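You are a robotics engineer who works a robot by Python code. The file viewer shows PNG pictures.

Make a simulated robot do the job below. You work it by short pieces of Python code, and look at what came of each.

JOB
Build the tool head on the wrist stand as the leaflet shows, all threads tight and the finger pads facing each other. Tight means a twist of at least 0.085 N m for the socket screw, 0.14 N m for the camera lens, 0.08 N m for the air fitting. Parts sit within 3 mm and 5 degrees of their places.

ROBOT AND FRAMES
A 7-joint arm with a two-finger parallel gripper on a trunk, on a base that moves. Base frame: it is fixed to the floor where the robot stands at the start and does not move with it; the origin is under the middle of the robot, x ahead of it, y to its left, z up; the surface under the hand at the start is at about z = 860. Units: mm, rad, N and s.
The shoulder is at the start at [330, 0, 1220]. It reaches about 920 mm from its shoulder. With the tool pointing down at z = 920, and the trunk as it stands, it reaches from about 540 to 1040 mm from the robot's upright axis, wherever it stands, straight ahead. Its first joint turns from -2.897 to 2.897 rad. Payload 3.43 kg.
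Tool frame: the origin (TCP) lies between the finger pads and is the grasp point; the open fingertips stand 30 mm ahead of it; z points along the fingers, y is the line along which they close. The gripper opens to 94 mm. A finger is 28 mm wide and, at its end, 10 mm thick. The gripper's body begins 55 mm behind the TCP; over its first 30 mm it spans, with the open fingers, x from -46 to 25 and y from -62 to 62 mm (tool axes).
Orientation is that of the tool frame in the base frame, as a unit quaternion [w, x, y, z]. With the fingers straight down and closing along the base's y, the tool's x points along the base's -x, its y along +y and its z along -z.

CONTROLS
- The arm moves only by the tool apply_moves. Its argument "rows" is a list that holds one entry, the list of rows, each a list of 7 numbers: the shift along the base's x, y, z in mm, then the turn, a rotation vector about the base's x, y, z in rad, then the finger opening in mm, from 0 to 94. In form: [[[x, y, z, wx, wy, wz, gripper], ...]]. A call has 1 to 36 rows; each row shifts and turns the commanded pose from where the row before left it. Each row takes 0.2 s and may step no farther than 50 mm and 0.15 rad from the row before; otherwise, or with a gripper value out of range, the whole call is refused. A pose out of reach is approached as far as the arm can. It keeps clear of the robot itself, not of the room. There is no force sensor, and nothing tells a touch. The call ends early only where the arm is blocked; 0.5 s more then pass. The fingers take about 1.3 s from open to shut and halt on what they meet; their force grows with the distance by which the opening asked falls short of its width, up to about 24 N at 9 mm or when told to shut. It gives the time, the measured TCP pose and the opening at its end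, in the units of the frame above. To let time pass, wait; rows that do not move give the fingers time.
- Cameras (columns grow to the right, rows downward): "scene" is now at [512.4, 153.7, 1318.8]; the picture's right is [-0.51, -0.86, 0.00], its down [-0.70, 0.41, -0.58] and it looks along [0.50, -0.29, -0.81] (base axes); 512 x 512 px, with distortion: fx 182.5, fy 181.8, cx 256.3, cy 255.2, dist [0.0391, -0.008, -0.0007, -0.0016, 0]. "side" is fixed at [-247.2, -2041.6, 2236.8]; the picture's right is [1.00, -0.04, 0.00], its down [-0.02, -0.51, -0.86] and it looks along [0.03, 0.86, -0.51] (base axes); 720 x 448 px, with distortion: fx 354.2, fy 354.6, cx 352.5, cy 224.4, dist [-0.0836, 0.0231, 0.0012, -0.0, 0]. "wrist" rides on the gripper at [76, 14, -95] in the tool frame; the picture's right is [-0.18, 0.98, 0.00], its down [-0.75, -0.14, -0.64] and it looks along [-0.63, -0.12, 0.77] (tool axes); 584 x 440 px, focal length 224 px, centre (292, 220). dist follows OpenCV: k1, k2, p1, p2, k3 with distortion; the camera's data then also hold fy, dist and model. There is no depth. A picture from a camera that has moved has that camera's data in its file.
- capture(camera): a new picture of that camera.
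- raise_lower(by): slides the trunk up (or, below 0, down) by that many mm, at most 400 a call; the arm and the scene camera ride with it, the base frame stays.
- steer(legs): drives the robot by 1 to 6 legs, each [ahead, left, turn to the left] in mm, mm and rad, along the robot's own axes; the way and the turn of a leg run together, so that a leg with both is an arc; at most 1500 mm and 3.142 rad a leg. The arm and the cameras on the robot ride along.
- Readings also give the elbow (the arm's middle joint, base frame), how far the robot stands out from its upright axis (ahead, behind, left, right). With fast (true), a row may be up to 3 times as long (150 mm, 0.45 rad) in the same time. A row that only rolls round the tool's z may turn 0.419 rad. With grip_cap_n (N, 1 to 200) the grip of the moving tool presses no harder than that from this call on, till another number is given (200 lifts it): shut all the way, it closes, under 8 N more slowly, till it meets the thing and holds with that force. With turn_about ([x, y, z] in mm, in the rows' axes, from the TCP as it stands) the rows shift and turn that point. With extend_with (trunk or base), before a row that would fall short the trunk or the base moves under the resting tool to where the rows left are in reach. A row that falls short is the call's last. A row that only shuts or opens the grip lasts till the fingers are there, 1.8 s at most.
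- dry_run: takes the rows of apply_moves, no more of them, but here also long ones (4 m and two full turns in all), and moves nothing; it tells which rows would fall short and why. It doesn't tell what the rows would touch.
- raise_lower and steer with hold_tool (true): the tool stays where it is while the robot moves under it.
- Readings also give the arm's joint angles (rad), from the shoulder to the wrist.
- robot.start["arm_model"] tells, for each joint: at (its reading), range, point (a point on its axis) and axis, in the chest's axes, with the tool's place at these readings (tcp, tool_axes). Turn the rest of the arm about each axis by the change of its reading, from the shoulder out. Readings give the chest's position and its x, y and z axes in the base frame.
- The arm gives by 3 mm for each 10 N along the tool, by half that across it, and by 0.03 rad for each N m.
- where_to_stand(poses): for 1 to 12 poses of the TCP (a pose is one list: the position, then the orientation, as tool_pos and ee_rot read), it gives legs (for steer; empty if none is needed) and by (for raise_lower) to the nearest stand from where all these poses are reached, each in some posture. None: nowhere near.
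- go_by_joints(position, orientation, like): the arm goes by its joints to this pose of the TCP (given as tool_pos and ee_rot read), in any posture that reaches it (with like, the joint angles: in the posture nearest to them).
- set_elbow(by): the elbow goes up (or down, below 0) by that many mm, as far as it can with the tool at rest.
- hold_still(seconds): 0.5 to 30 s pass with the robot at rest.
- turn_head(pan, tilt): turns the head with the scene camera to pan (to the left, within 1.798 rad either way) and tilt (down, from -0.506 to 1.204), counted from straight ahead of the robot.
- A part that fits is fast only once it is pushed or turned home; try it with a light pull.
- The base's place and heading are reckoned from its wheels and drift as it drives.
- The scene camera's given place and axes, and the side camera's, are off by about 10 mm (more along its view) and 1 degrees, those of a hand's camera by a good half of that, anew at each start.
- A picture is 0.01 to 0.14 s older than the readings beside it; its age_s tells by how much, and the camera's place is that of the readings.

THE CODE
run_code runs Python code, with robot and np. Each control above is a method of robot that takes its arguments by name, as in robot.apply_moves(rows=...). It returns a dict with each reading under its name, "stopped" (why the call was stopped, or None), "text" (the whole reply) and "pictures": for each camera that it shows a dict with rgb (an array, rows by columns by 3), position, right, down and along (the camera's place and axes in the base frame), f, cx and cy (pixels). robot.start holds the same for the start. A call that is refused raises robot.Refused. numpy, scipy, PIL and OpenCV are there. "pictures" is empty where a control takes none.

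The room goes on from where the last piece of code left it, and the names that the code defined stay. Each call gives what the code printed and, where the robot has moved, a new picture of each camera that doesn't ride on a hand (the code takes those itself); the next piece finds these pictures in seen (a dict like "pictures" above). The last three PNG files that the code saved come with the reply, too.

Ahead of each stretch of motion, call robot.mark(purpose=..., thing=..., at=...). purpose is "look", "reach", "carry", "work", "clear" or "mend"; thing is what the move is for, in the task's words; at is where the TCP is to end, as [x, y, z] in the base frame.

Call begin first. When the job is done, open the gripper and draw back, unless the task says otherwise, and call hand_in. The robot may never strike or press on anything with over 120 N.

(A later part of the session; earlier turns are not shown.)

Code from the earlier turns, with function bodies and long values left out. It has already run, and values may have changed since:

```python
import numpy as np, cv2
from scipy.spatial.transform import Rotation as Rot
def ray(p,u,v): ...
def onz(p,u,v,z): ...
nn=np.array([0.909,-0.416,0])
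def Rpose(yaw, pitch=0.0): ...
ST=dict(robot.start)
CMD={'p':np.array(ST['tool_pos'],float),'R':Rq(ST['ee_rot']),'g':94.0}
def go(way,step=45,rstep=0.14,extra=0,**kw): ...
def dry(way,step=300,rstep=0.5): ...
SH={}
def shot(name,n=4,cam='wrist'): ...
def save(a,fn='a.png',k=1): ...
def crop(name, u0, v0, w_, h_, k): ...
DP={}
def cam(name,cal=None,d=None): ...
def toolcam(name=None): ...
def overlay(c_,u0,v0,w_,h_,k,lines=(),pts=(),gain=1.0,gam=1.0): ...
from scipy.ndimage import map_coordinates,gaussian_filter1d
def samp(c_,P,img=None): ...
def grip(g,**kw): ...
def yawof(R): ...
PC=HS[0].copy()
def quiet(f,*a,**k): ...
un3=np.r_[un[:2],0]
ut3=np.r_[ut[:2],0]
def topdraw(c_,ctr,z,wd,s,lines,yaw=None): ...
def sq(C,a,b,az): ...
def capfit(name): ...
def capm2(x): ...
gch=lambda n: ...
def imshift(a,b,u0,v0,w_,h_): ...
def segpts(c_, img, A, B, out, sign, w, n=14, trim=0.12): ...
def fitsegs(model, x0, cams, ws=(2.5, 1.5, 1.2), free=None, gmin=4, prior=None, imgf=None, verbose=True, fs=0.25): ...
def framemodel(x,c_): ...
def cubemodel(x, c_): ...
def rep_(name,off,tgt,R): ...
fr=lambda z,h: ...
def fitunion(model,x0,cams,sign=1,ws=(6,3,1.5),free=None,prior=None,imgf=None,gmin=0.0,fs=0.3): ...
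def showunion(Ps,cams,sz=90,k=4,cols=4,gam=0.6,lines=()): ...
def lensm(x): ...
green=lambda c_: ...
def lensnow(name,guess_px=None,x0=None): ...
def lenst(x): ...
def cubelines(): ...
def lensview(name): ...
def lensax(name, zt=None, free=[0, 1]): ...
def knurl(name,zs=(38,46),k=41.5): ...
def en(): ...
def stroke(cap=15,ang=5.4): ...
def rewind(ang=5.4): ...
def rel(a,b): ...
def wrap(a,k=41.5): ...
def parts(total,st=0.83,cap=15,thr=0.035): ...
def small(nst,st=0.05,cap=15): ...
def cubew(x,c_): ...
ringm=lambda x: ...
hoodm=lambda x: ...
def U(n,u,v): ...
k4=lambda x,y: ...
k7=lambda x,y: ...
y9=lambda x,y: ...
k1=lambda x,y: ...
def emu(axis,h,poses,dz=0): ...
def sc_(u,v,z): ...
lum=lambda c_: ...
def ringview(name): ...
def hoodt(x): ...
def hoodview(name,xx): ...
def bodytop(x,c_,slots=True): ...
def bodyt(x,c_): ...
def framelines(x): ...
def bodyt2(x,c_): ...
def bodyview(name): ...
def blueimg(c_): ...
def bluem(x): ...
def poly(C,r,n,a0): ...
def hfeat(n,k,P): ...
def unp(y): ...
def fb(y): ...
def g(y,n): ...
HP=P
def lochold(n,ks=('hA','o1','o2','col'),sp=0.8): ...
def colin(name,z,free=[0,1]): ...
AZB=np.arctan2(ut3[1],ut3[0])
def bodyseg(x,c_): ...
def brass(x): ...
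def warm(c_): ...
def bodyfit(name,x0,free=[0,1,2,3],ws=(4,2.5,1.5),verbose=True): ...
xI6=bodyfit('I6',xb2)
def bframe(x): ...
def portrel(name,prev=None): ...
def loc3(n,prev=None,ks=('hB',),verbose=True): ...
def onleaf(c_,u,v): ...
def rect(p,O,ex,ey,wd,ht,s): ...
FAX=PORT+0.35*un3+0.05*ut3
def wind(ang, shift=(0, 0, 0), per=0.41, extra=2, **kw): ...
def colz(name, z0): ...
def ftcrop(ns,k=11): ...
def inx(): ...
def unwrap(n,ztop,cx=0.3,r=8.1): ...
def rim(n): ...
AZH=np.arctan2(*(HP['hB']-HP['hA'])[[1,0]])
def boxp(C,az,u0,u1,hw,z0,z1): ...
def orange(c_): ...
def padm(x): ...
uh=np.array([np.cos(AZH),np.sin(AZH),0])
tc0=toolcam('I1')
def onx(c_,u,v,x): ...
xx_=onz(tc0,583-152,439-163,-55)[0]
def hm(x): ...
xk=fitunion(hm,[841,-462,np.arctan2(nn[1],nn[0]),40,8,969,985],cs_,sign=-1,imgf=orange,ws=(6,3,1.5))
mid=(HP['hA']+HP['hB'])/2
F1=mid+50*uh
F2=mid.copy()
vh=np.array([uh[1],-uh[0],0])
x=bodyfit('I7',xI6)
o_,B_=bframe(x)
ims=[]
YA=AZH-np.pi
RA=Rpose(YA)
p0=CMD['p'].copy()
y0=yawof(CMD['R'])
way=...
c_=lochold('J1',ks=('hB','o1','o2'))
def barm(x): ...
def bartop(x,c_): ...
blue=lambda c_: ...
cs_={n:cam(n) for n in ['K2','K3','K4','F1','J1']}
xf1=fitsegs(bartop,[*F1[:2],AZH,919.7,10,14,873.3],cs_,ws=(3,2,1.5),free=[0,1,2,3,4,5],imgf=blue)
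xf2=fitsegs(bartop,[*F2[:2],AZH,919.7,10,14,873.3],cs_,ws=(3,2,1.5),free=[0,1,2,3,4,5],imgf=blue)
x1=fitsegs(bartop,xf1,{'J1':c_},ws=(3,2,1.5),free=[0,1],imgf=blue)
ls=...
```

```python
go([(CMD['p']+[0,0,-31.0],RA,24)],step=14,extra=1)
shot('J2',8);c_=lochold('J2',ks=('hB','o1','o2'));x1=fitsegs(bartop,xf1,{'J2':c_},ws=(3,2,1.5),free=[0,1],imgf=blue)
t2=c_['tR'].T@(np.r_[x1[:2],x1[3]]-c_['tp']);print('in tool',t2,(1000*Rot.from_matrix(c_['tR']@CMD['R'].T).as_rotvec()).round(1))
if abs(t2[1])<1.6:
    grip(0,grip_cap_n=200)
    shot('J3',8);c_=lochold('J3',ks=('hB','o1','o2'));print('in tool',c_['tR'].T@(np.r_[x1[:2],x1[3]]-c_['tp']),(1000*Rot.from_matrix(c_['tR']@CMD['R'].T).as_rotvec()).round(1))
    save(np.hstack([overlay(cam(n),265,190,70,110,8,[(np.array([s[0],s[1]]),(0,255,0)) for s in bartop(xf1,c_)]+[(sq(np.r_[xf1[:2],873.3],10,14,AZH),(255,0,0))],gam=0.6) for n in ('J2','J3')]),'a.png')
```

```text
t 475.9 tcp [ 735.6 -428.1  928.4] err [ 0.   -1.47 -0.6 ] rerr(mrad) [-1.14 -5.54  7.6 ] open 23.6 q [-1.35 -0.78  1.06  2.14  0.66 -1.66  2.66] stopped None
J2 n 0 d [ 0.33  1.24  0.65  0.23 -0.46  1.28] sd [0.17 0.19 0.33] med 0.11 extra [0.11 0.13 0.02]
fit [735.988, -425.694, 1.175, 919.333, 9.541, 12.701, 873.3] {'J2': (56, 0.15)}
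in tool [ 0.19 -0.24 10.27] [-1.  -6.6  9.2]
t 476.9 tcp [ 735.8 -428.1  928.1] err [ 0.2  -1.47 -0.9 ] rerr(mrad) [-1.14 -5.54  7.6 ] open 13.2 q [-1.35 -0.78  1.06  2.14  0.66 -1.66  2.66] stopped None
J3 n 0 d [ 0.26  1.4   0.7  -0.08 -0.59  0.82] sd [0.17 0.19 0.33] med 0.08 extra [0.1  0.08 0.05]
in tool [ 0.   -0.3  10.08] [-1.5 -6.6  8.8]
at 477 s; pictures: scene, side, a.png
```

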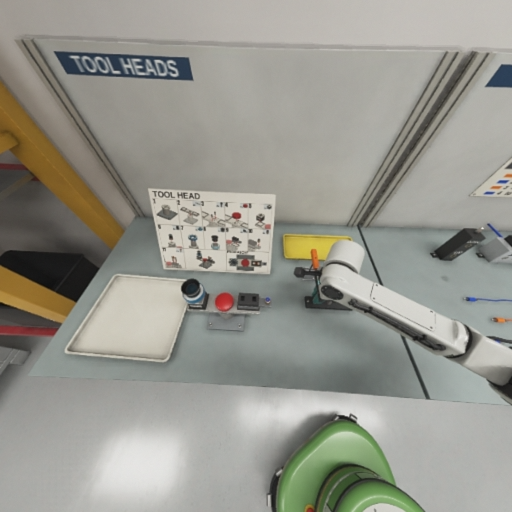

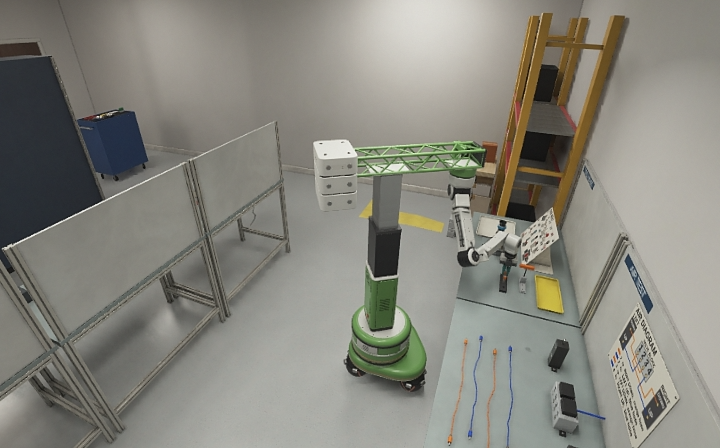

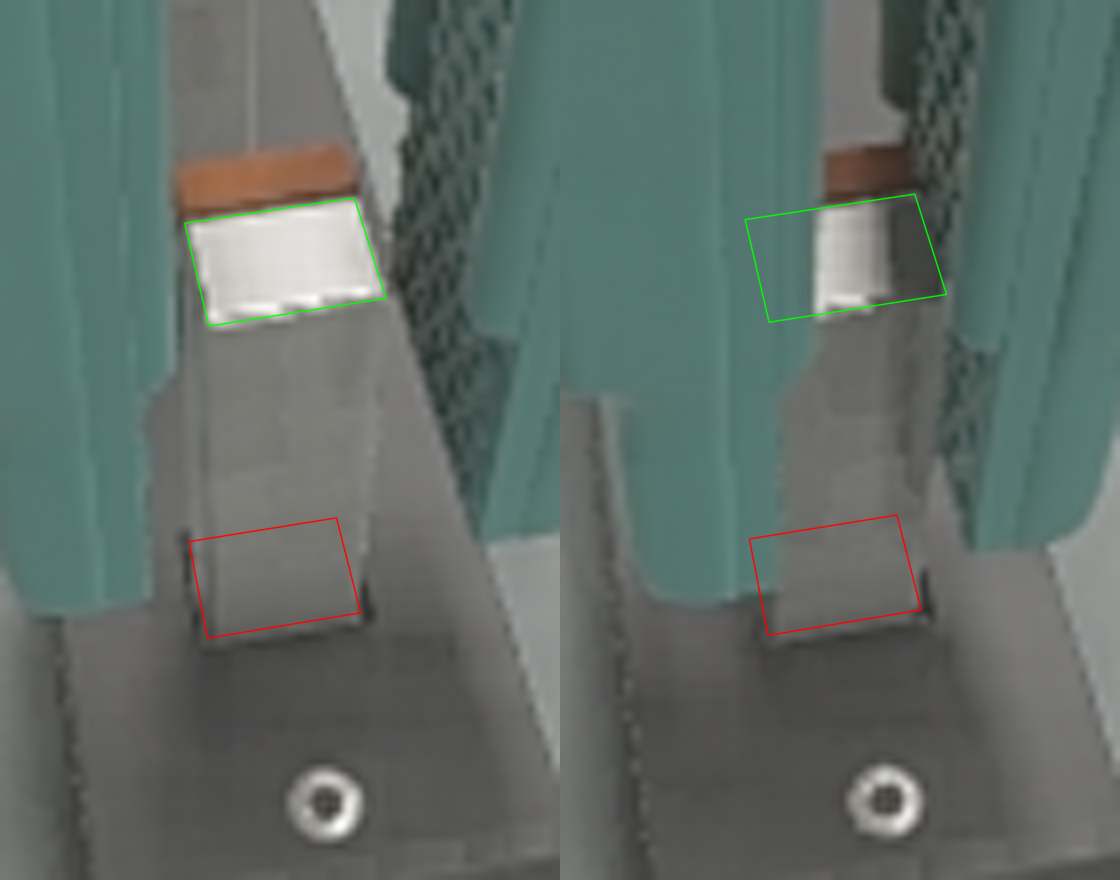

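```python
c_=loc3('I36','I35');xB=bodyfit('I36',xI6);print('body n,t,z,az',(xB[:3]-PC)@un3,(xB[:3]-PC)@ut3,xB[2],xB[3]-AZB)
o_,B_=bframe(xB);SO=o_+B_@[-17,0,0];SI=o_+B_@[17,0,0];YB=AZB;RB=Rpose(YB)
p0=CMD['p'].copy();hov=np.r_[SO[:2]-[0.6,0.8],1076.0];m0=np.r_[p0[:2],955];m1=m0+0.62*(hov-m0);m1[2]=1062
way=[(m0,RA,0,13),(m1,Rpose(YA+0.65*(YB-YA)),0),(hov,RB,0)]
r=dry(way+[(hov-[0,0,45],RB,0)])
robot.mark(purpose='carry',thing='first finger',at=[float(SO[0]),float(SO[1]),1036.0])
go(way[:1]);shot('J4',8)
if 'every row' in r['text'] and abs(ST['opening']-13.2)<0.7:
    go(way[1:],step=40,rstep=0.145,extra=2);shot('J5',8)
    save(SH['J5']['rgb'][::-1,::-1],'a.png',2)
    save(np.hstack([255*(np.clip(crop(n,268,195,66,115,8),0,255)/255)**0.55 for n in ('J3','J4','J5')]),'b.png')
```

```text
['sFR', 'hB'] I36 n 29 d [-0.43  0.3  -0.91  1.04  1.1   2.43] sd [0.27 0.23 0.26] med 0.06 extra [0.03 0.13]
fit [779.735, -198.134, 985.864, 1.158, 30.4, 16.96, 17.0, 5.95, 8.17] {'I36': (167, 0.27)}
body n,t,z,az -0.05425831843724437 -74.08786760152631 985.8639024920417 -0.006064839971734015
11 every row is in reach
t 477.7 tcp [ 735.6 -426.6  955.5] err [0.   0.03 0.5 ] rerr(mrad) [ 1.63 -6.11  7.6 ] open 13.2 q [-1.36 -0.8   1.11  2.2   0.7  -1.72  2.68] stopped None
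t 482.8 tcp [ 771.9 -212.9 1076.7] err [-0.41  1.6   0.7 ] rerr(mrad) [7.79 2.73 3.88] open 13.2 q [-2.14 -1.07  1.4   2.33  1.09 -1.78  0.32] stopped None
at 483 s; pictures: scene, side, a.png, b.png
```

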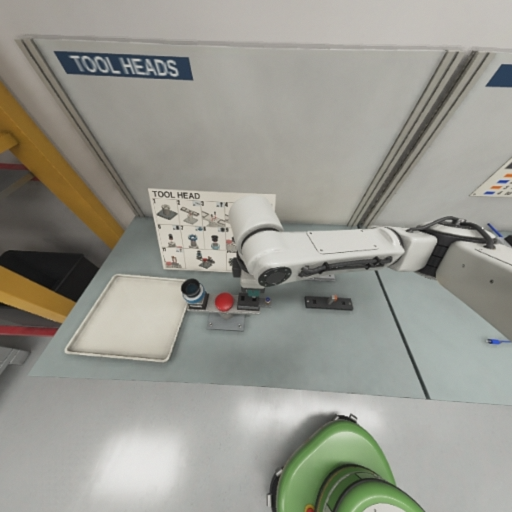

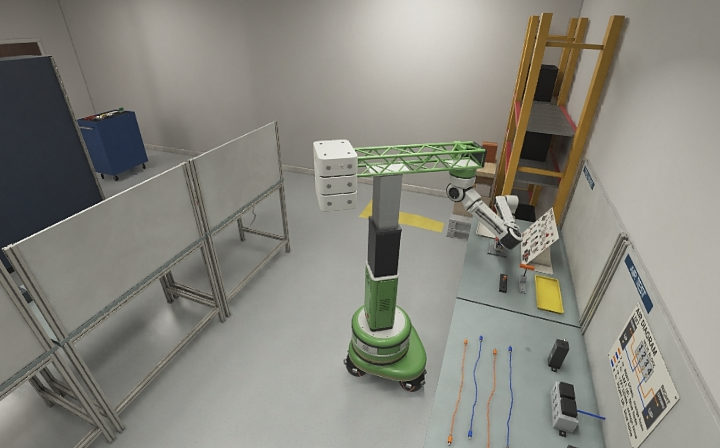

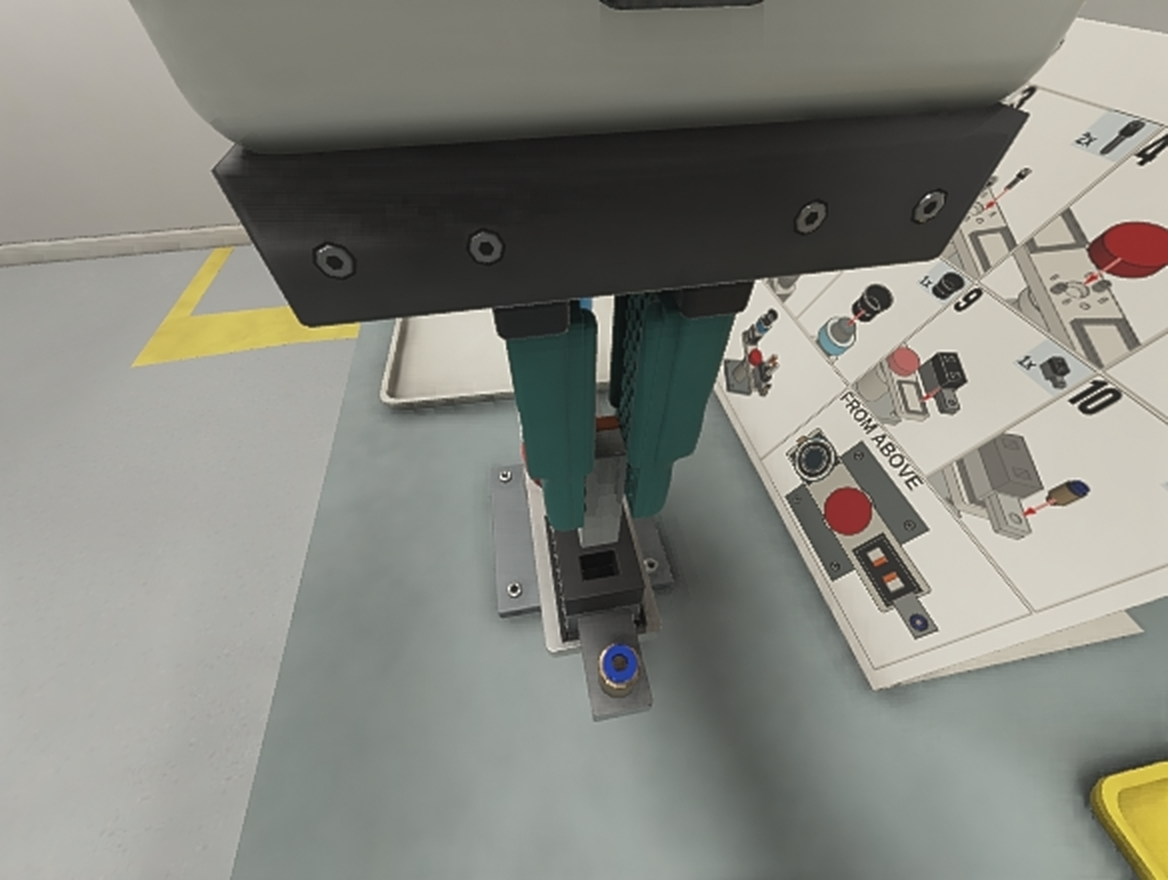

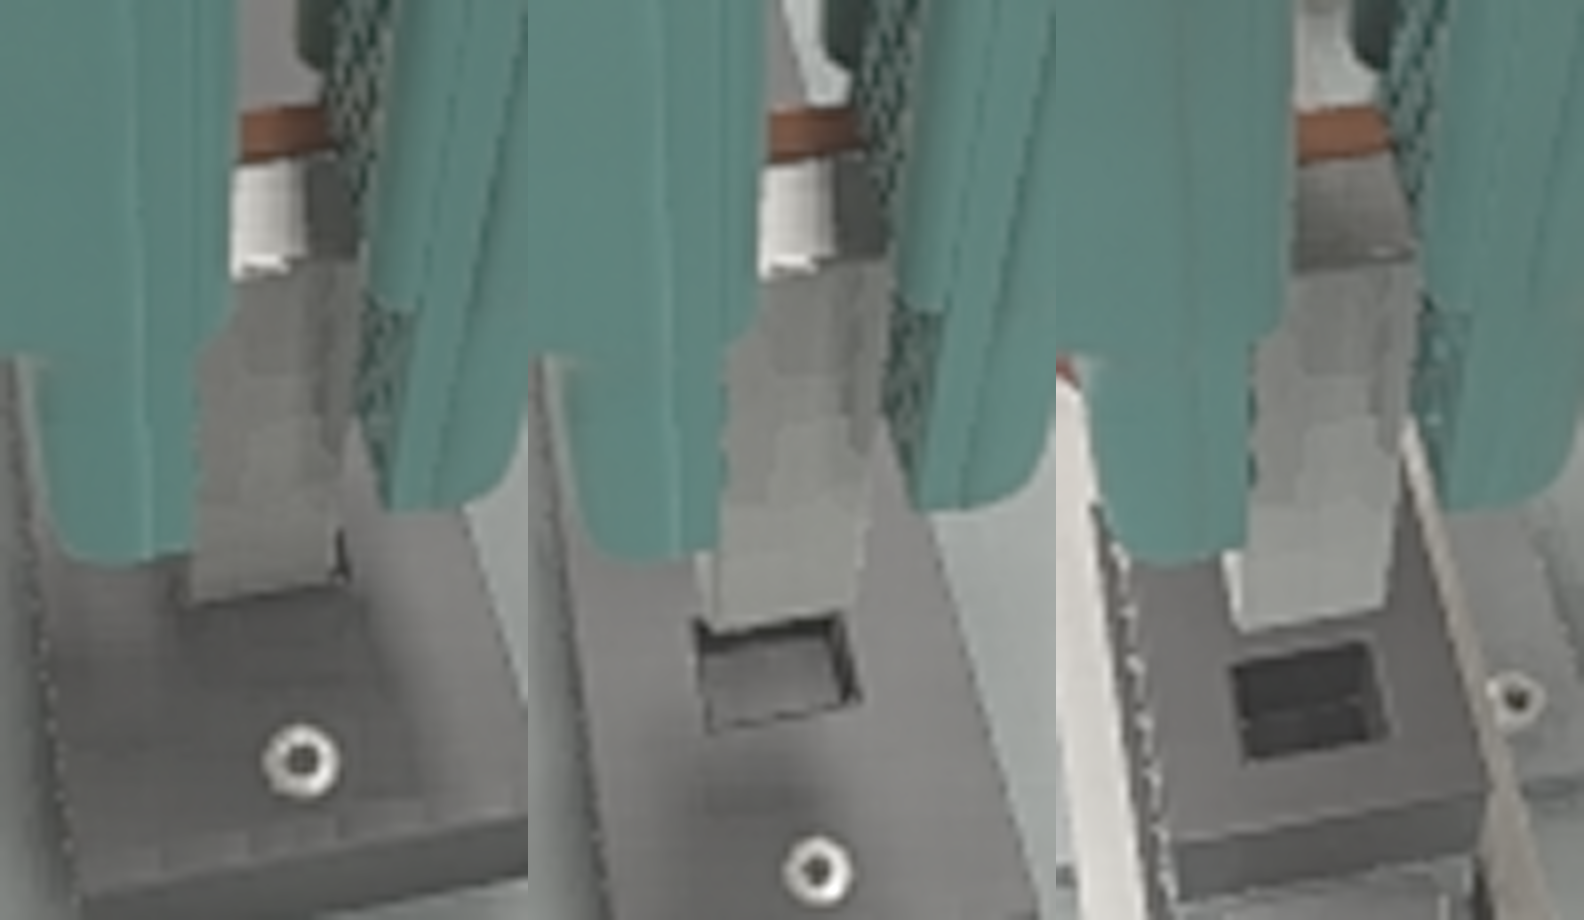

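```python
c_=loc3('J5')
ax3=cam('J3')['tR'].T@np.array([0,0,-1.]);print('axis at grasp',ax3.round(4))
ex_,ey_,ez_=np.eye(3)
def footm(x,c_):
    # x: x0 (centre at foot), y0, zfoot, az, half width ; near bottom edge and the two near upright edges
    u=np.array([np.cos(x[3]),np.sin(x[3]),0]);v=np.array([-u[1],u[0],0]);C=np.array(x[:3])
    return [(C+5*u-6.5*v,C+5*u+6.5*v,ez_,-1),(C+4.7*u-x[4]*v-ez_*20,C+4.7*u-x[4]*v-ez_*1,-v,-1),(C-4.7*u+x[4]*v-ez_*5,C-4.7*u+x[4]*v,v,-1)]
x0f=0.0+ax3[0]*53;print(x0f)
xf=fitsegs(footm,[x0f,0,63,0,7],{'J5':toolcam('J5')},ws=(3,1.5),free=[1,2,3])
xf_=fitsegs(footm,[x0f,0,63,0,7],{'J5':toolcam('J5')},ws=(3,1.5),free=[1,2,3,4])
def slotm(x,c_):
    C=np.array(x[:3]);u=np.array([np.cos(x[3]),np.sin(x[3]),0]);v=np.array([-u[1],u[0],0])
    return [(C+n_*d_-t_*l,C+n_*d_+t_*l,n_,1) for n_,d_,t_,l in [(u,x[4],v,x[5]),(-u,x[4],v,x[5]),(v,x[5],u,x[4]),(-v,x[5],u,x[4])]]
xs=fitsegs(slotm,[*SO[:2],986.2,AZB,5.9,8.1],{'J5':c_},ws=(3,1.5),free=[0,1,3,4,5],gmin=2)
print('slot n,t',((xs[:3]-PC)@un3).round(2),((xs[:3]-PC)@ut3).round(2),'az',xs[3]-AZB)
xc=fitunion(bluem,[*FAX[:2],5.99,985.3,988.7],{'J5':c_},sign=-1,imgf=blueimg,ws=(3,2,1.5),free=[0,1]);print('fitting n,t',((np.r_[xc[:2],0]-PC)@un3).round(2),((np.r_[xc[:2],0]-PC)@ut3).round(2))
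OF1=np.array(xf[:3]);d=rep_('J5',OF1,np.array(xs[:3]),RB)
a=overlay(toolcam('J5'),275,240,55,70,13,[(np.array([s[0],s[1]]),(255,0,0)) for s in footm(xf,None)],gam=0.55)
b=overlay(c_,275,240,55,70,13,[(np.array([s[0],s[1]]),(0,255,0)) for s in slotm(xs,None)+bodytop([*xB[:2],986.2,*xB[3:]],None,False)],gam=0.4)
save(np.hstack([a,b]),'a.png')
```

```text
['sFR', 'sBR'] J5 n 80 d [-0.14 -0.27  0.46 -2.56 -0.17  3.71] sd [0.16 0.18 0.2 ] med 0.07 extra [0.17 0.24]
axis at grasp [-0.   -0.01  1.  ]
-0.06602208405170282
fit [-0.066, -0.05, 63.126, 0.015, 7.0] {'J5': (28, 0.12)}
fit [-0.066, 5.23, 62.487, 0.092, 12.336] {'J5': (39, 0.11)}
fit [773.008, -213.514, 986.2, 1.154, 5.666, 7.77] {'J5': (56, 0.11)}
slot n,t -0.14 -90.87 az -0.009510165839486717
fit [757.42, -249.43, 5.99, 985.3, 988.7] {'J5': (38, 0.05)}
fitting n,t -0.24 -130.02
d [-0.66  1.11 27.14] n,t -1.04 0.76 rot mrad [7.  2.3 8.1] zerr 0.46
at 483 s; pictures: a.png
```

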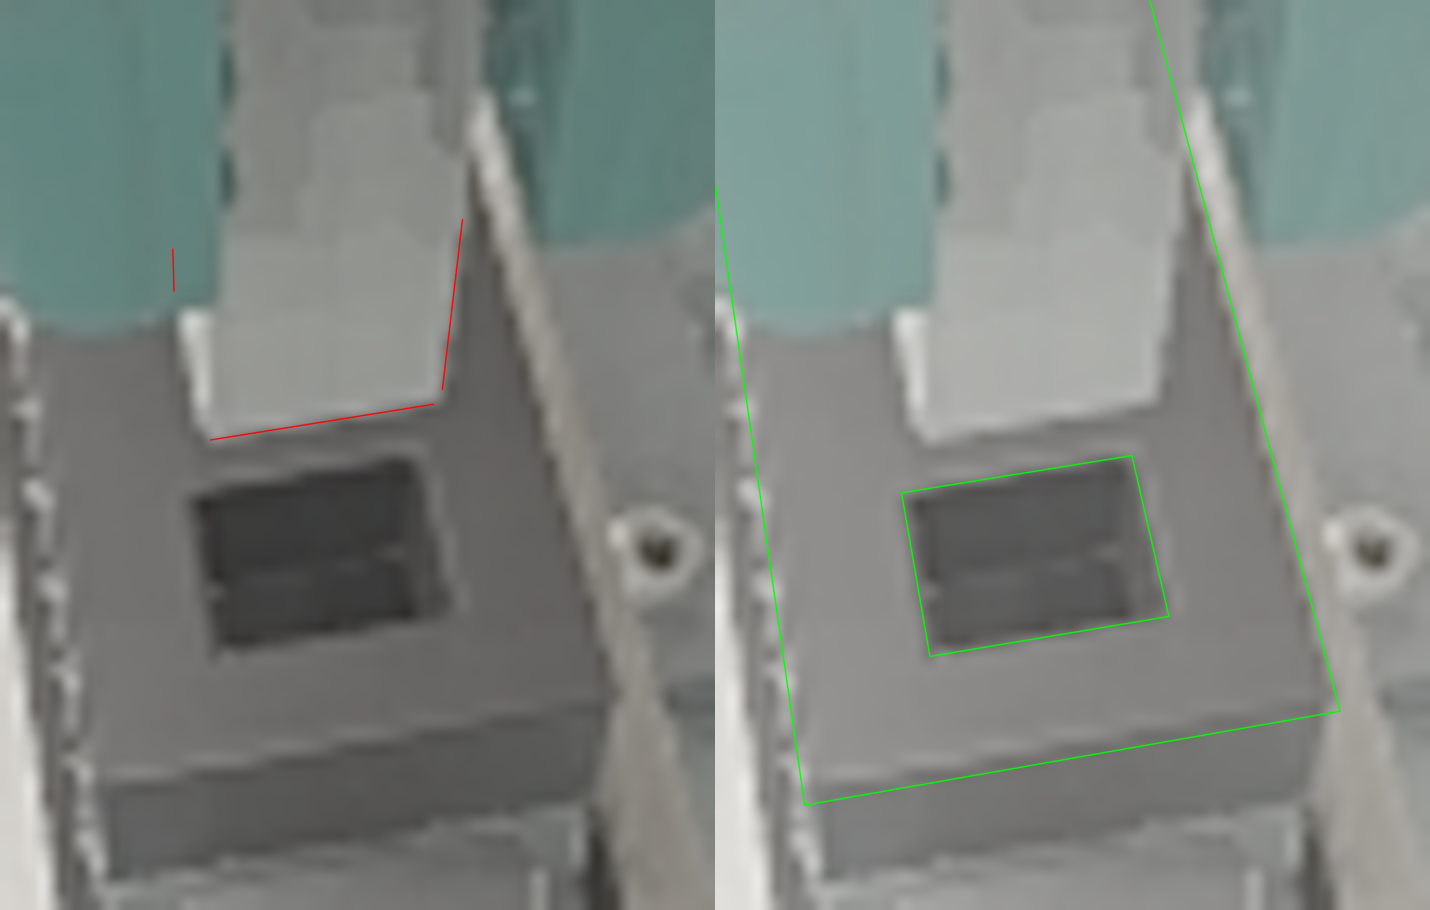

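```python
SO=np.array([xs[0],xs[1],986.2]);OF1=np.array([-0.05,-0.12,63.1]);RB1=Rpose(AZB-0.012)
go([(CMD['p']-np.r_[0.85*d[:2],23.8],RB1,0)],step=12,extra=2)
shot('J6',8);c_=loc3('J6','J5');d=rep_('J6',OF1,SO,Rpose(AZB-0.007))
xc=fitunion(bluem,[*FAX[:2],5.99,985.3,988.7],{'J6':c_},sign=-1,imgf=blueimg,ws=(3,2,1.5),free=[0,1]);print('fitting n,t',((np.r_[xc[:2],0]-PC)@un3).round(2),((np.r_[xc[:2],0]-PC)@ut3).round(2))
def showslot(n,S,off):
    c_=cam(n);a=overlay(c_,275,235,55,60,13,[(np.array([s[0],s[1]]),(0,255,0)) for s in slotm([*S,AZB-0.007,5.7,7.8],None)],gam=0.45);return np.hstack([a,overlay(c_,275,235,55,60,13,[],gam=0.45)])
save(showslot('J6',SO,OF1),'a.png')
```

```text
t 483.7 tcp [ 771.7 -214.2 1052.3] err [-1.17  1.25  0.1 ] rerr(mrad) [-1.    8.89  5.9 ] open 13.2 q [-2.13 -1.05  1.34  2.29  1.04 -1.76  0.31] stopped None
['sFL', 'sFR'] J6 n 73 d [-0.01  0.55  1.32  0.18 -0.96  2.85] sd [0.13 0.17 0.17] med 0.08 extra [0.11 0.15]
d [-1.3 -0.7  3.6] n,t -0.92 -1.15 rot mrad [-0.3  6.4  4.7] zerr 0.7
fit [757.46, -249.45, 5.99, 985.3, 988.7] {'J6': (42, 0.11)}
fitting n,t -0.2 -130.03
at 484 s; pictures: scene, side, a.png
```

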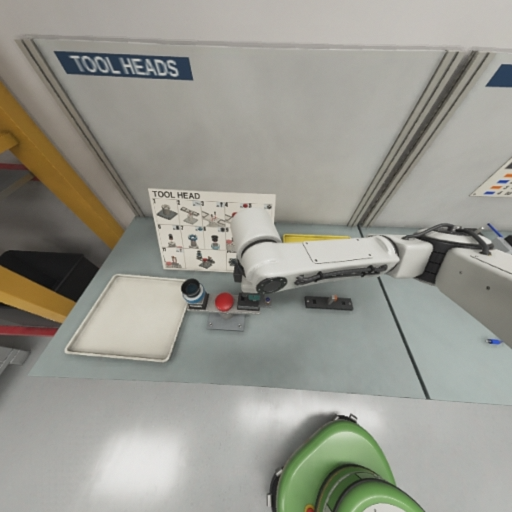

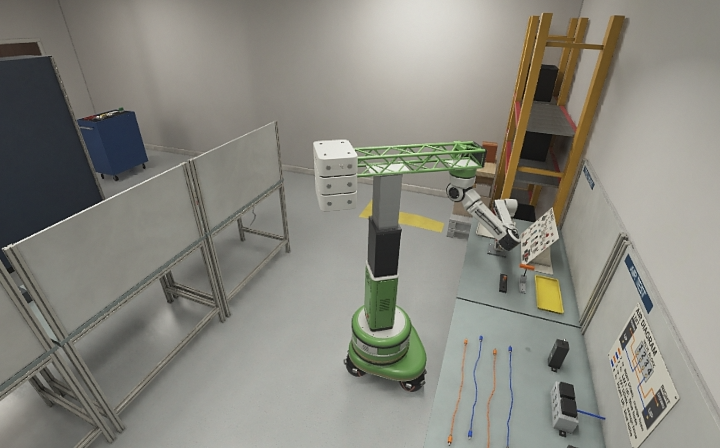

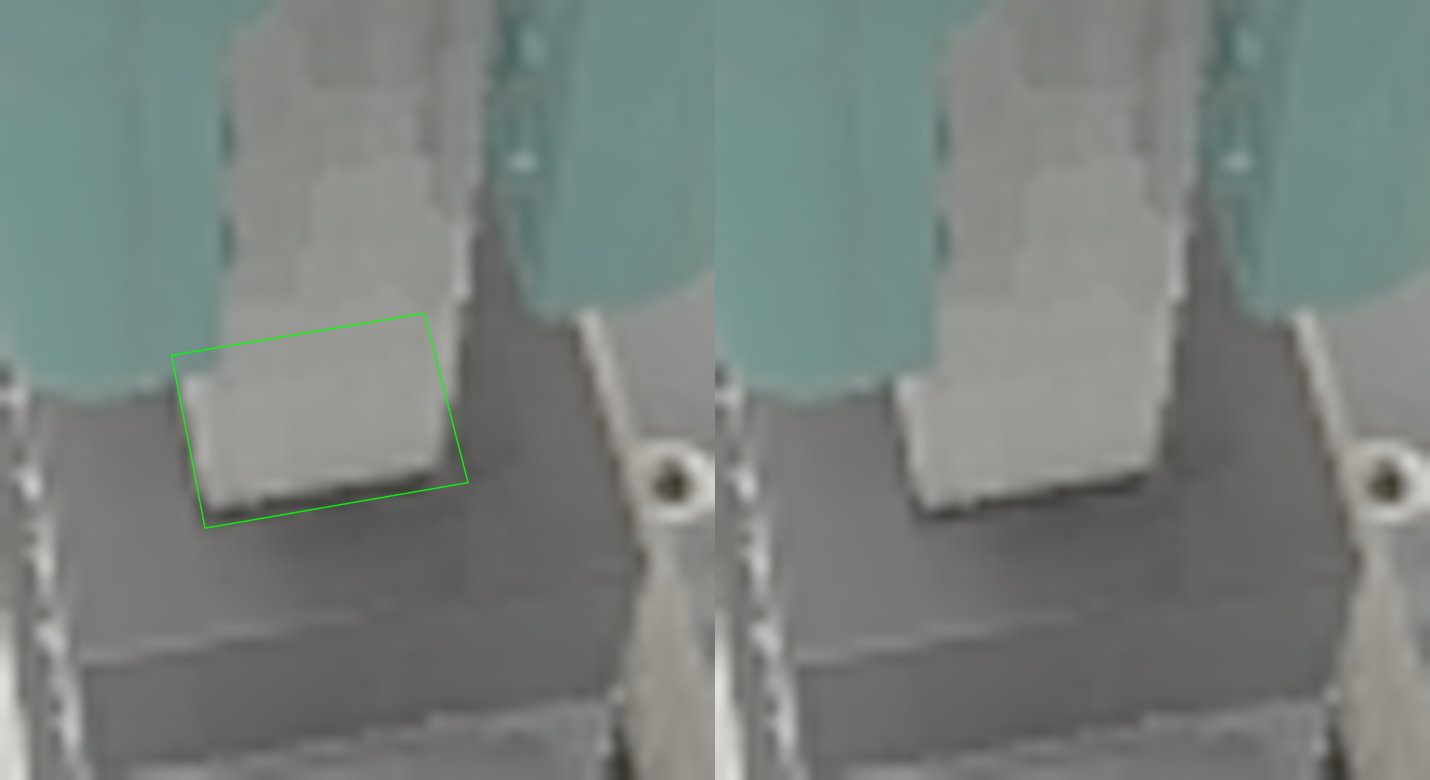

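```python
go([(CMD['p']-np.r_[0.7*d[:2],2.0],RB1,0)],extra=2)
shot('J7',8);c_=loc3('J7','J6');d=rep_('J7',OF1,SO,Rpose(AZB-0.007))
save(showslot('J7',SO,OF1),'a.png')
```

```text
t 484.6 tcp [ 773.1 -213.1 1050.2] err [-0.68  1.86  0.  ] rerr(mrad) [-1.59  6.12  7.57] open 13.2 q [-2.13 -1.04  1.34  2.29  1.03 -1.75  0.3 ] stopped None
['sFR'] J7 n 71 d [ 0.14  0.11  0.59  0.08 -0.97  2.95] sd [0.14 0.17 0.2 ] med 0.07 extra [0.19]
d [ 0.1  -0.26  1.63] n,t 0.2 -0.2 rot mrad [-0.1  6.4  4.6] zerr 0.73
at 485 s; pictures: scene, side, a.png
```

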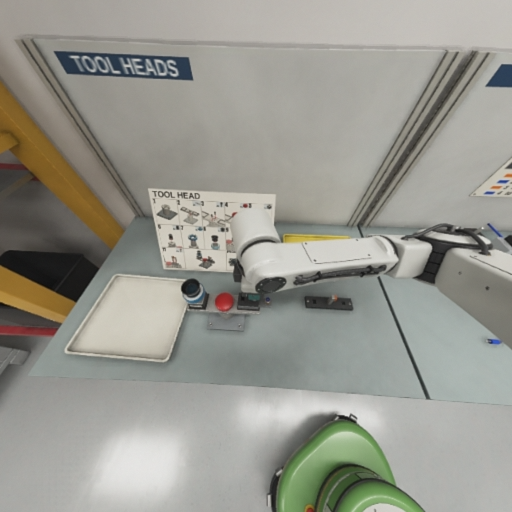

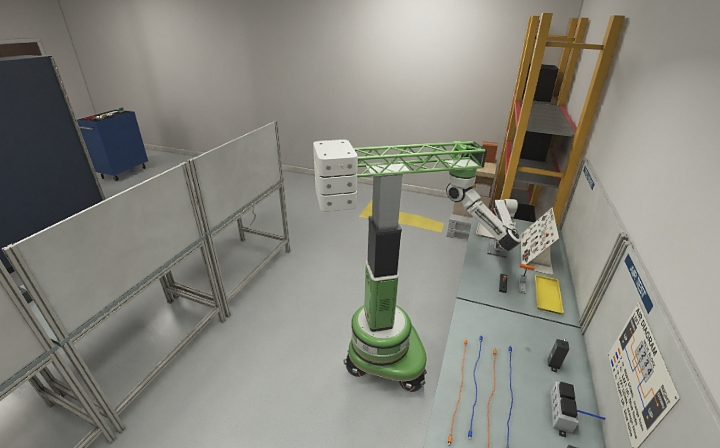

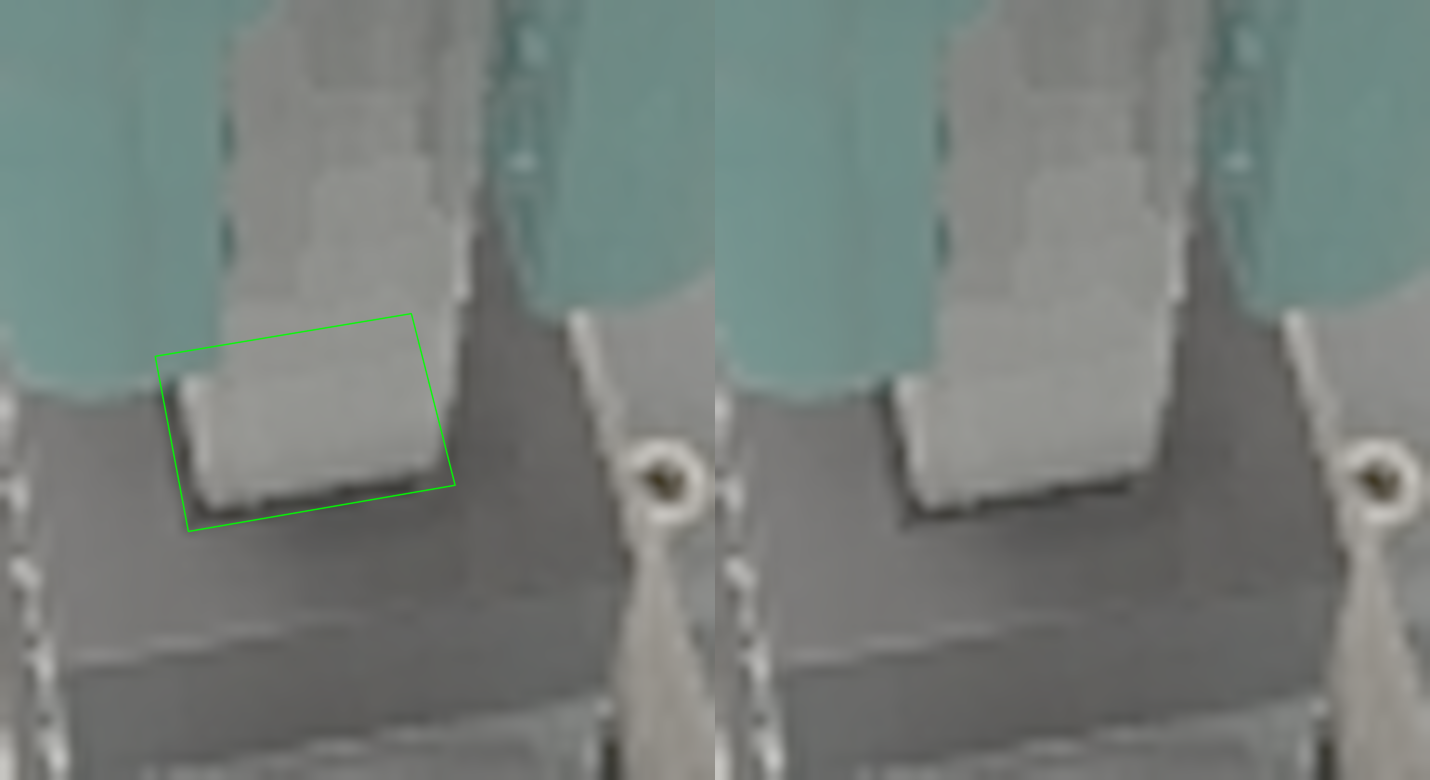

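```python
go([(CMD['p']-[0,0,4.2],RB1,0)],step=2.1,extra=1)
shot('J8',6);c_=loc3('J8','J7');d=rep_('J8',OF1,SO,Rpose(AZB-0.007))
L=['J8']
if d[2]<-1.6:
    go([(CMD['p']-np.r_[0.5*d[:2],11.5],RB1,0)],step=4,extra=1)
    shot('J9',6);c_=loc3('J9','J8');d=rep_('J9',OF1,SO,Rpose(AZB-0.007));L.append('J9')
save(np.hstack([overlay(cam(n),268,195,66,115,8,[(np.array([s[0],s[1]]),(0,255,0)) for s in slotm([*SO,AZB-0.007,5.7,7.8],None)],gam=0.5) for n in ['J7']+L]),'a.png')
```

```text
t 485.3 tcp [ 772.4 -213.2 1046.4] err [-1.38  1.76  0.4 ] rerr(mrad) [-1.    8.89  5.9 ] open 13.2 q [-2.13 -1.04  1.33  2.28  1.03 -1.75  0.3 ] stopped None
['sFL', 'sFR'] J8 n 71 d [ 0.64  0.47  0.42 -0.8   0.48  3.84] sd [0.13 0.17 0.16] med 0.08 extra [0.12 0.2 ]
d [ 0.2   0.27 -2.26] n,t 0.07 0.33 rot mrad [-0.5  6.9  4.6] zerr 1.04
t 486.3 tcp [ 774.1 -213.2 1036.1] err [0.42 1.89 1.6 ] rerr(mrad) [-1.    8.89  5.9 ] open 13.2 q [-2.13 -1.03  1.31  2.26  1.   -1.73  0.29] stopped None
['sFR'] J9 n 65 d [-0.79 -0.59 -0.21 -1.02  0.49  2.99] sd [0.13 0.17 0.19] med 0.09 extra [0.12]
d [  0.14  -0.21 -12.89] n,t 0.21 -0.14 rot mrad [-0.9  6.6  4. ] zerr 1.91
at 486 s; pictures: scene, side, a.png
```

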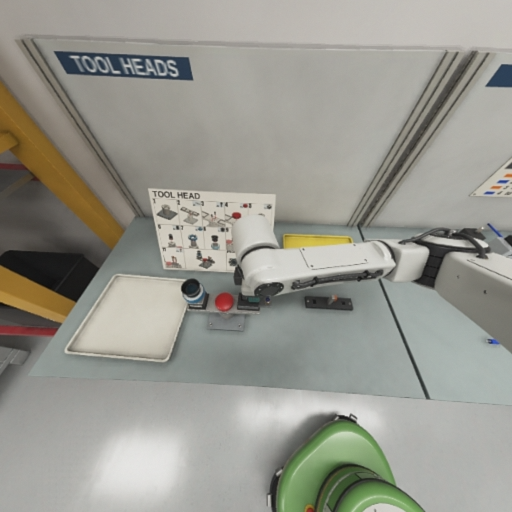

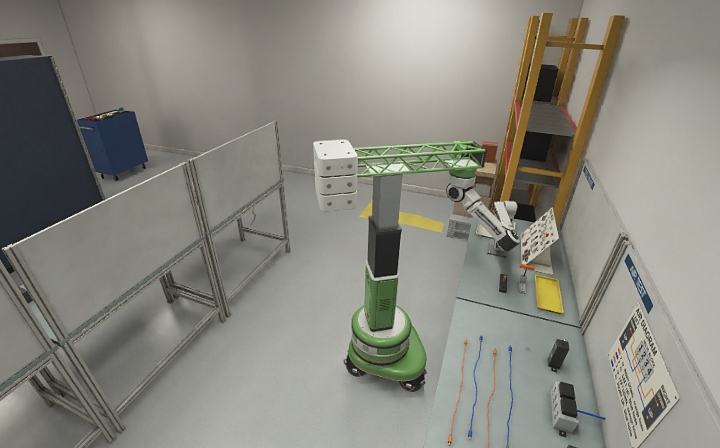

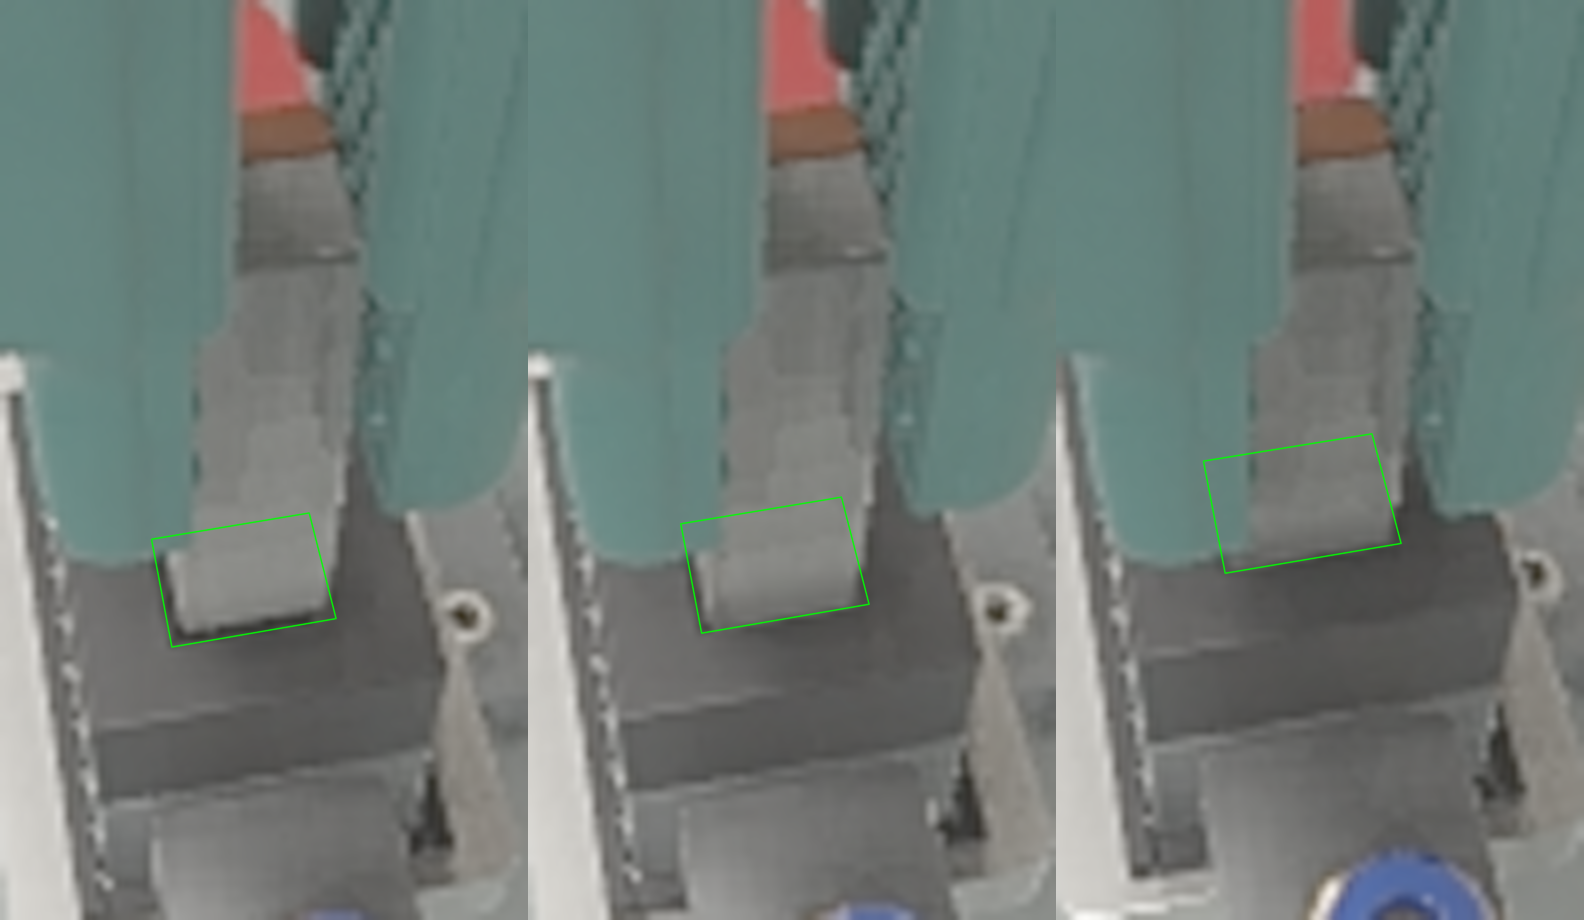

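```python
robot.mark(purpose='work',thing='first finger',at=[float(SO[0]),float(SO[1]),1034.5])
go([(CMD['p']-[0,0,6.2],RB1,0)],step=2.1,extra=2)
shot('J10',6);c_=loc3('J10','J9');d=rep_('J10',OF1,SO,Rpose(AZB-0.007));print('slip',imshift('J9','J10',299,206,12,28))
save(np.hstack([overlay(cam(n),268,195,66,135,7,[(np.array([s[0],s[1]]),(0,255,0)) for s in slotm([*SO,AZB-0.007,5.7,7.8],None)],gam=0.5) for n in ['J9','J10']]),'a.png')
```

```text
t 487.4 tcp [ 774.  -213.1 1036. ] err [0.32 1.99 7.7 ] rerr(mrad) [-2.18  3.35  3.13] open 13.2 q [-2.13 -1.03  1.31  2.26  0.99 -1.73  0.29] stopped None
['sFR'] J10 n 66 d [-0.52  0.13  0.29 -0.05  0.72  2.61] sd [0.13 0.17 0.19] med 0.07 extra [0.15]
d [  0.28  -0.27 -13.02] n,t 0.37 -0.14 rot mrad [-0.4  2.7  4.2] zerr 7.98
slip [-0.36  0.08]
at 487 s; pictures: scene, side, a.png
```

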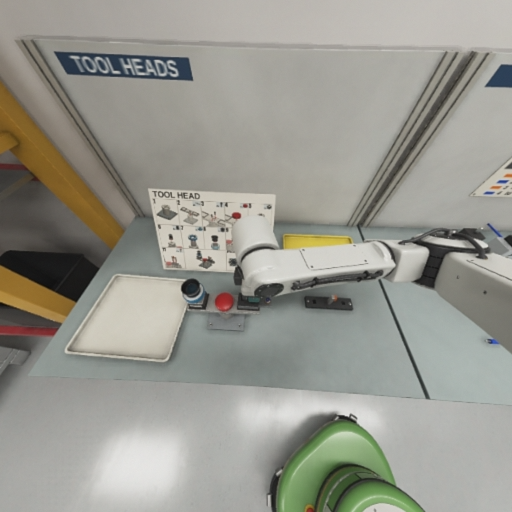

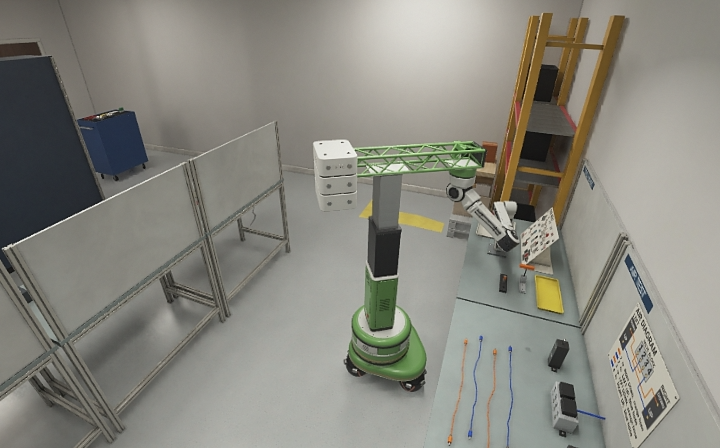

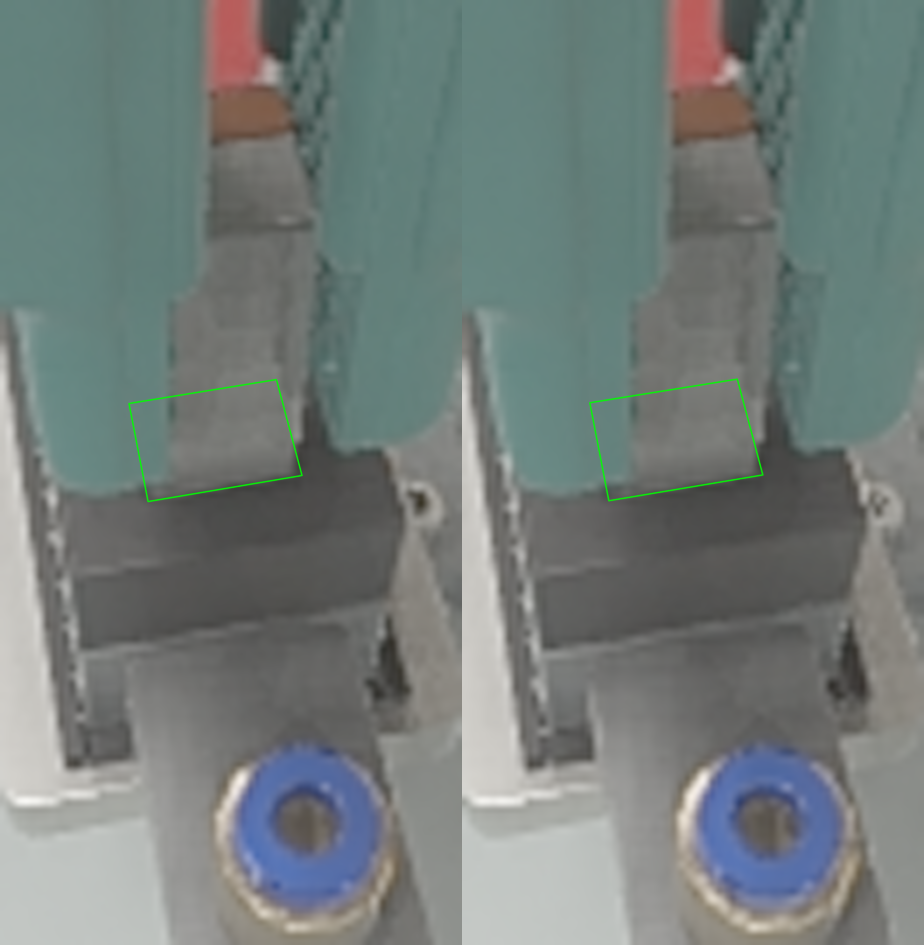

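```python
c5_=cam('J5');u_=np.array([np.cos(xs[3]),np.sin(xs[3]),0]);v_=np.array([-u_[1],u_[0],0])
ds=np.arange(-2,22,0.5);prof=[samp(c5_,np.array([SO+5.5*u_+b*v_-[0,0,dd] for b in np.linspace(-2,5,15)]),c5_['rgb'].mean(2)).mean() for dd in ds]
print([(float(a),round(float(b),1)) for a,b in zip(ds,prof)])
zfree=0.85
go([(np.r_[CMD['p'][:2],c_['tp'][2]-zfree+1.4],RB1,0)],step=3,extra=2)
shot('J11',6);c_=loc3('J11','J10');d=rep_('J11',OF1,SO,Rpose(AZB-0.007))
print('fitting shift',imshift('J10','J11',296,297,36,32),'body',imshift('J10','J11',275,272,50,20))
```

```text
[(-2.0, 57.9), (-1.5, 55.2), (-1.0, 48.5), (-0.5, 39.3), (0.0, 29.8), (0.5, 22.2), (1.0, 17.6), (1.5, 15.7), (2.0, 15.7), (2.5, 16.6), (3.0, 17.5), (3.5, 18.1), (4.0, 18.4), (4.5, 18.5), (5.0, 18.5), (5.5, 18.5), (6.0, 18.5), (6.5, 18.5), (7.0, 18.4), (7.5, 18.2), (8.0, 18.1), (8.5, 18.0), (9.0, 17.9), (9.5, 17.8), (10.0, 17.6), (10.5, 17.4), (11.0, 17.1), (11.5, 16.8), (12.0, 16.7), (12.5, 16.8), (13.0, 17.3), (13.5, 18.1), (14.0, 19.2), (14.5, 20.3), (15.0, 21.2), (15.5, 21.7), (16.0, 21.9), (16.5, 21.7), (17.0, 21.3), (17.5, 20.8), (18.0, 20.5), (18.5, 20.3), (19.0, 20.2), (19.5, 20.2), (20.0, 20.3), (20.5, 20.4), (21.0, 20.5), (21.5, 20.6)]
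t 488.5 tcp [ 773.9 -213.9 1036.9] err [0.22 1.19 0.07] rerr(mrad) [-1.59  6.12  5.9 ] open 13.2 q [-2.13 -1.03  1.31  2.27  1.   -1.73  0.29] stopped None
['sFL', 'sFR'] J11 n 66 d [-1.04  0.03 -0.05 -0.7  -0.14  1.35] sd [0.12 0.17 0.16] med 0.08 extra [0.08 0.12]
d [ -0.31  -0.05 -12.25] n,t -0.27 -0.17 rot mrad [-0.7  6.7  4.3] zerr 0.22
fitting shift [0.96 0.27] body [0.91 0.33]
at 489 s; pictures: scene, side
```

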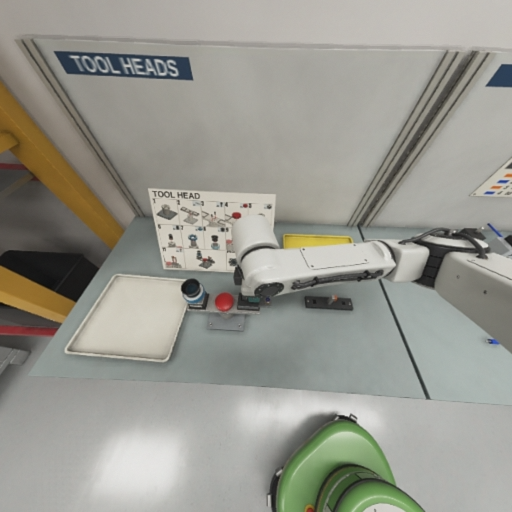

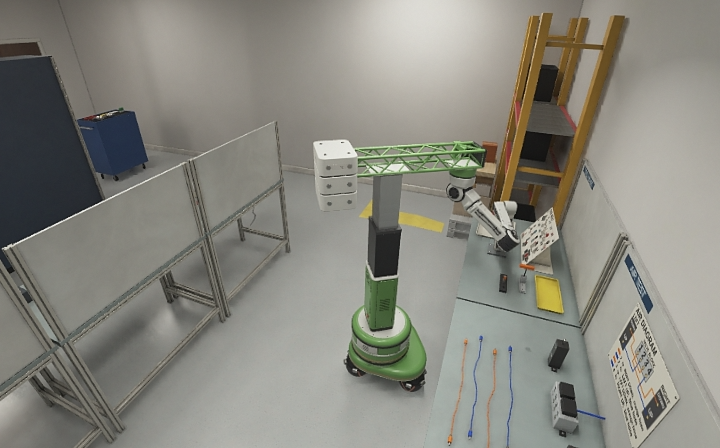

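```python
for grp in (['H5','H6','H7','H8','H9'],['D5','D6','D7','D8','D9'],['F6','F7','F8','F9','F10'],['G5','G6','G7','G8','G9'],['J9','J10','J11']):
    print([(n,float(cam(n)['tp'][2].round(2)),n in DP,SH[n]['open']) for n in grp])
for n in ['J5','J6','J7','J8','J9','J10','J11']:
    c_=cam(n);xc=quiet(fitunion,bluem,[*FAX[:2],5.99,985.3,988.7],{n:c_},sign=-1,imgf=blueimg,ws=(3,2,1.5),free=[0,1]);print(n,'fitting n,t',((np.r_[xc[:2],0]-PC)@un3).round(2),((np.r_[xc[:2],0]-PC)@ut3).round(2))
def barz(n):
    tcn=toolcam(n);zs=np.arange(6,14,0.05);pr=np.array([samp(tcn,np.array([[-4.9,y,z] for y in np.linspace(-4,1,11)]),orange(tcn)).mean() for z in zs]);g=gaussian_filter1d(pr,6,order=1);return zs[g.argmin()].round(2)
print([(n,barz(n)) for n in ['J3','J4','J5','J7','J9','J10','J11']])
```

```text
[('H5', 1008.58, True, 59.9), ('H6', 1007.89, True, 59.9), ('H7', 1001.13, True, 59.9), ('H8', 1001.27, True, 59.9), ('H9', 1001.3, True, 59.9)]
[('D5', 993.99, True, 43.7), ('D6', 993.97, True, 43.7), ('D7', 994.0, True, 43.7), ('D8', 993.83, True, 57.7), ('D9', 1035.73, True, 53.7)]
[('F6', 1069.05, True, 56.8), ('F7', 1062.63, True, 56.8), ('F8', 1039.85, True, 56.8), ('F9', 1039.59, True, 56.8), ('F10', 1094.65, True, 68.3)]
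[('G5', 1075.42, True, 47.1), ('G6', 1068.34, True, 47.1), ('G7', 1061.85, True, 47.1), ('G8', 1061.78, True, 47.1), ('G9', 1104.91, True, 70.1)]
[('J9', 1036.41, True, 13.2), ('J10', 1036.28, True, 13.2), ('J11', 1037.05, True, 13.2)]
J5 fitting n,t -0.24 -130.02
J6 fitting n,t -0.2 -130.03
J7 fitting n,t -0.17 -129.99
J8 fitting n,t -0.29 -130.05
J9 fitting n,t -0.25 -129.99
J10 fitting n,t -0.2 -129.99
J11 fitting n,t -0.21 -130.0
[('J3', np.float64(9.15)), ('J4', np.float64(9.1)), ('J5', np.float64(9.45)), ('J7', np.float64(9.5)), ('J9', np.float64(9.45)), ('J10', np.float64(9.5)), ('J11', np.float64(9.5))]
at 489 s; pictures: none, as the robot has not moved
```

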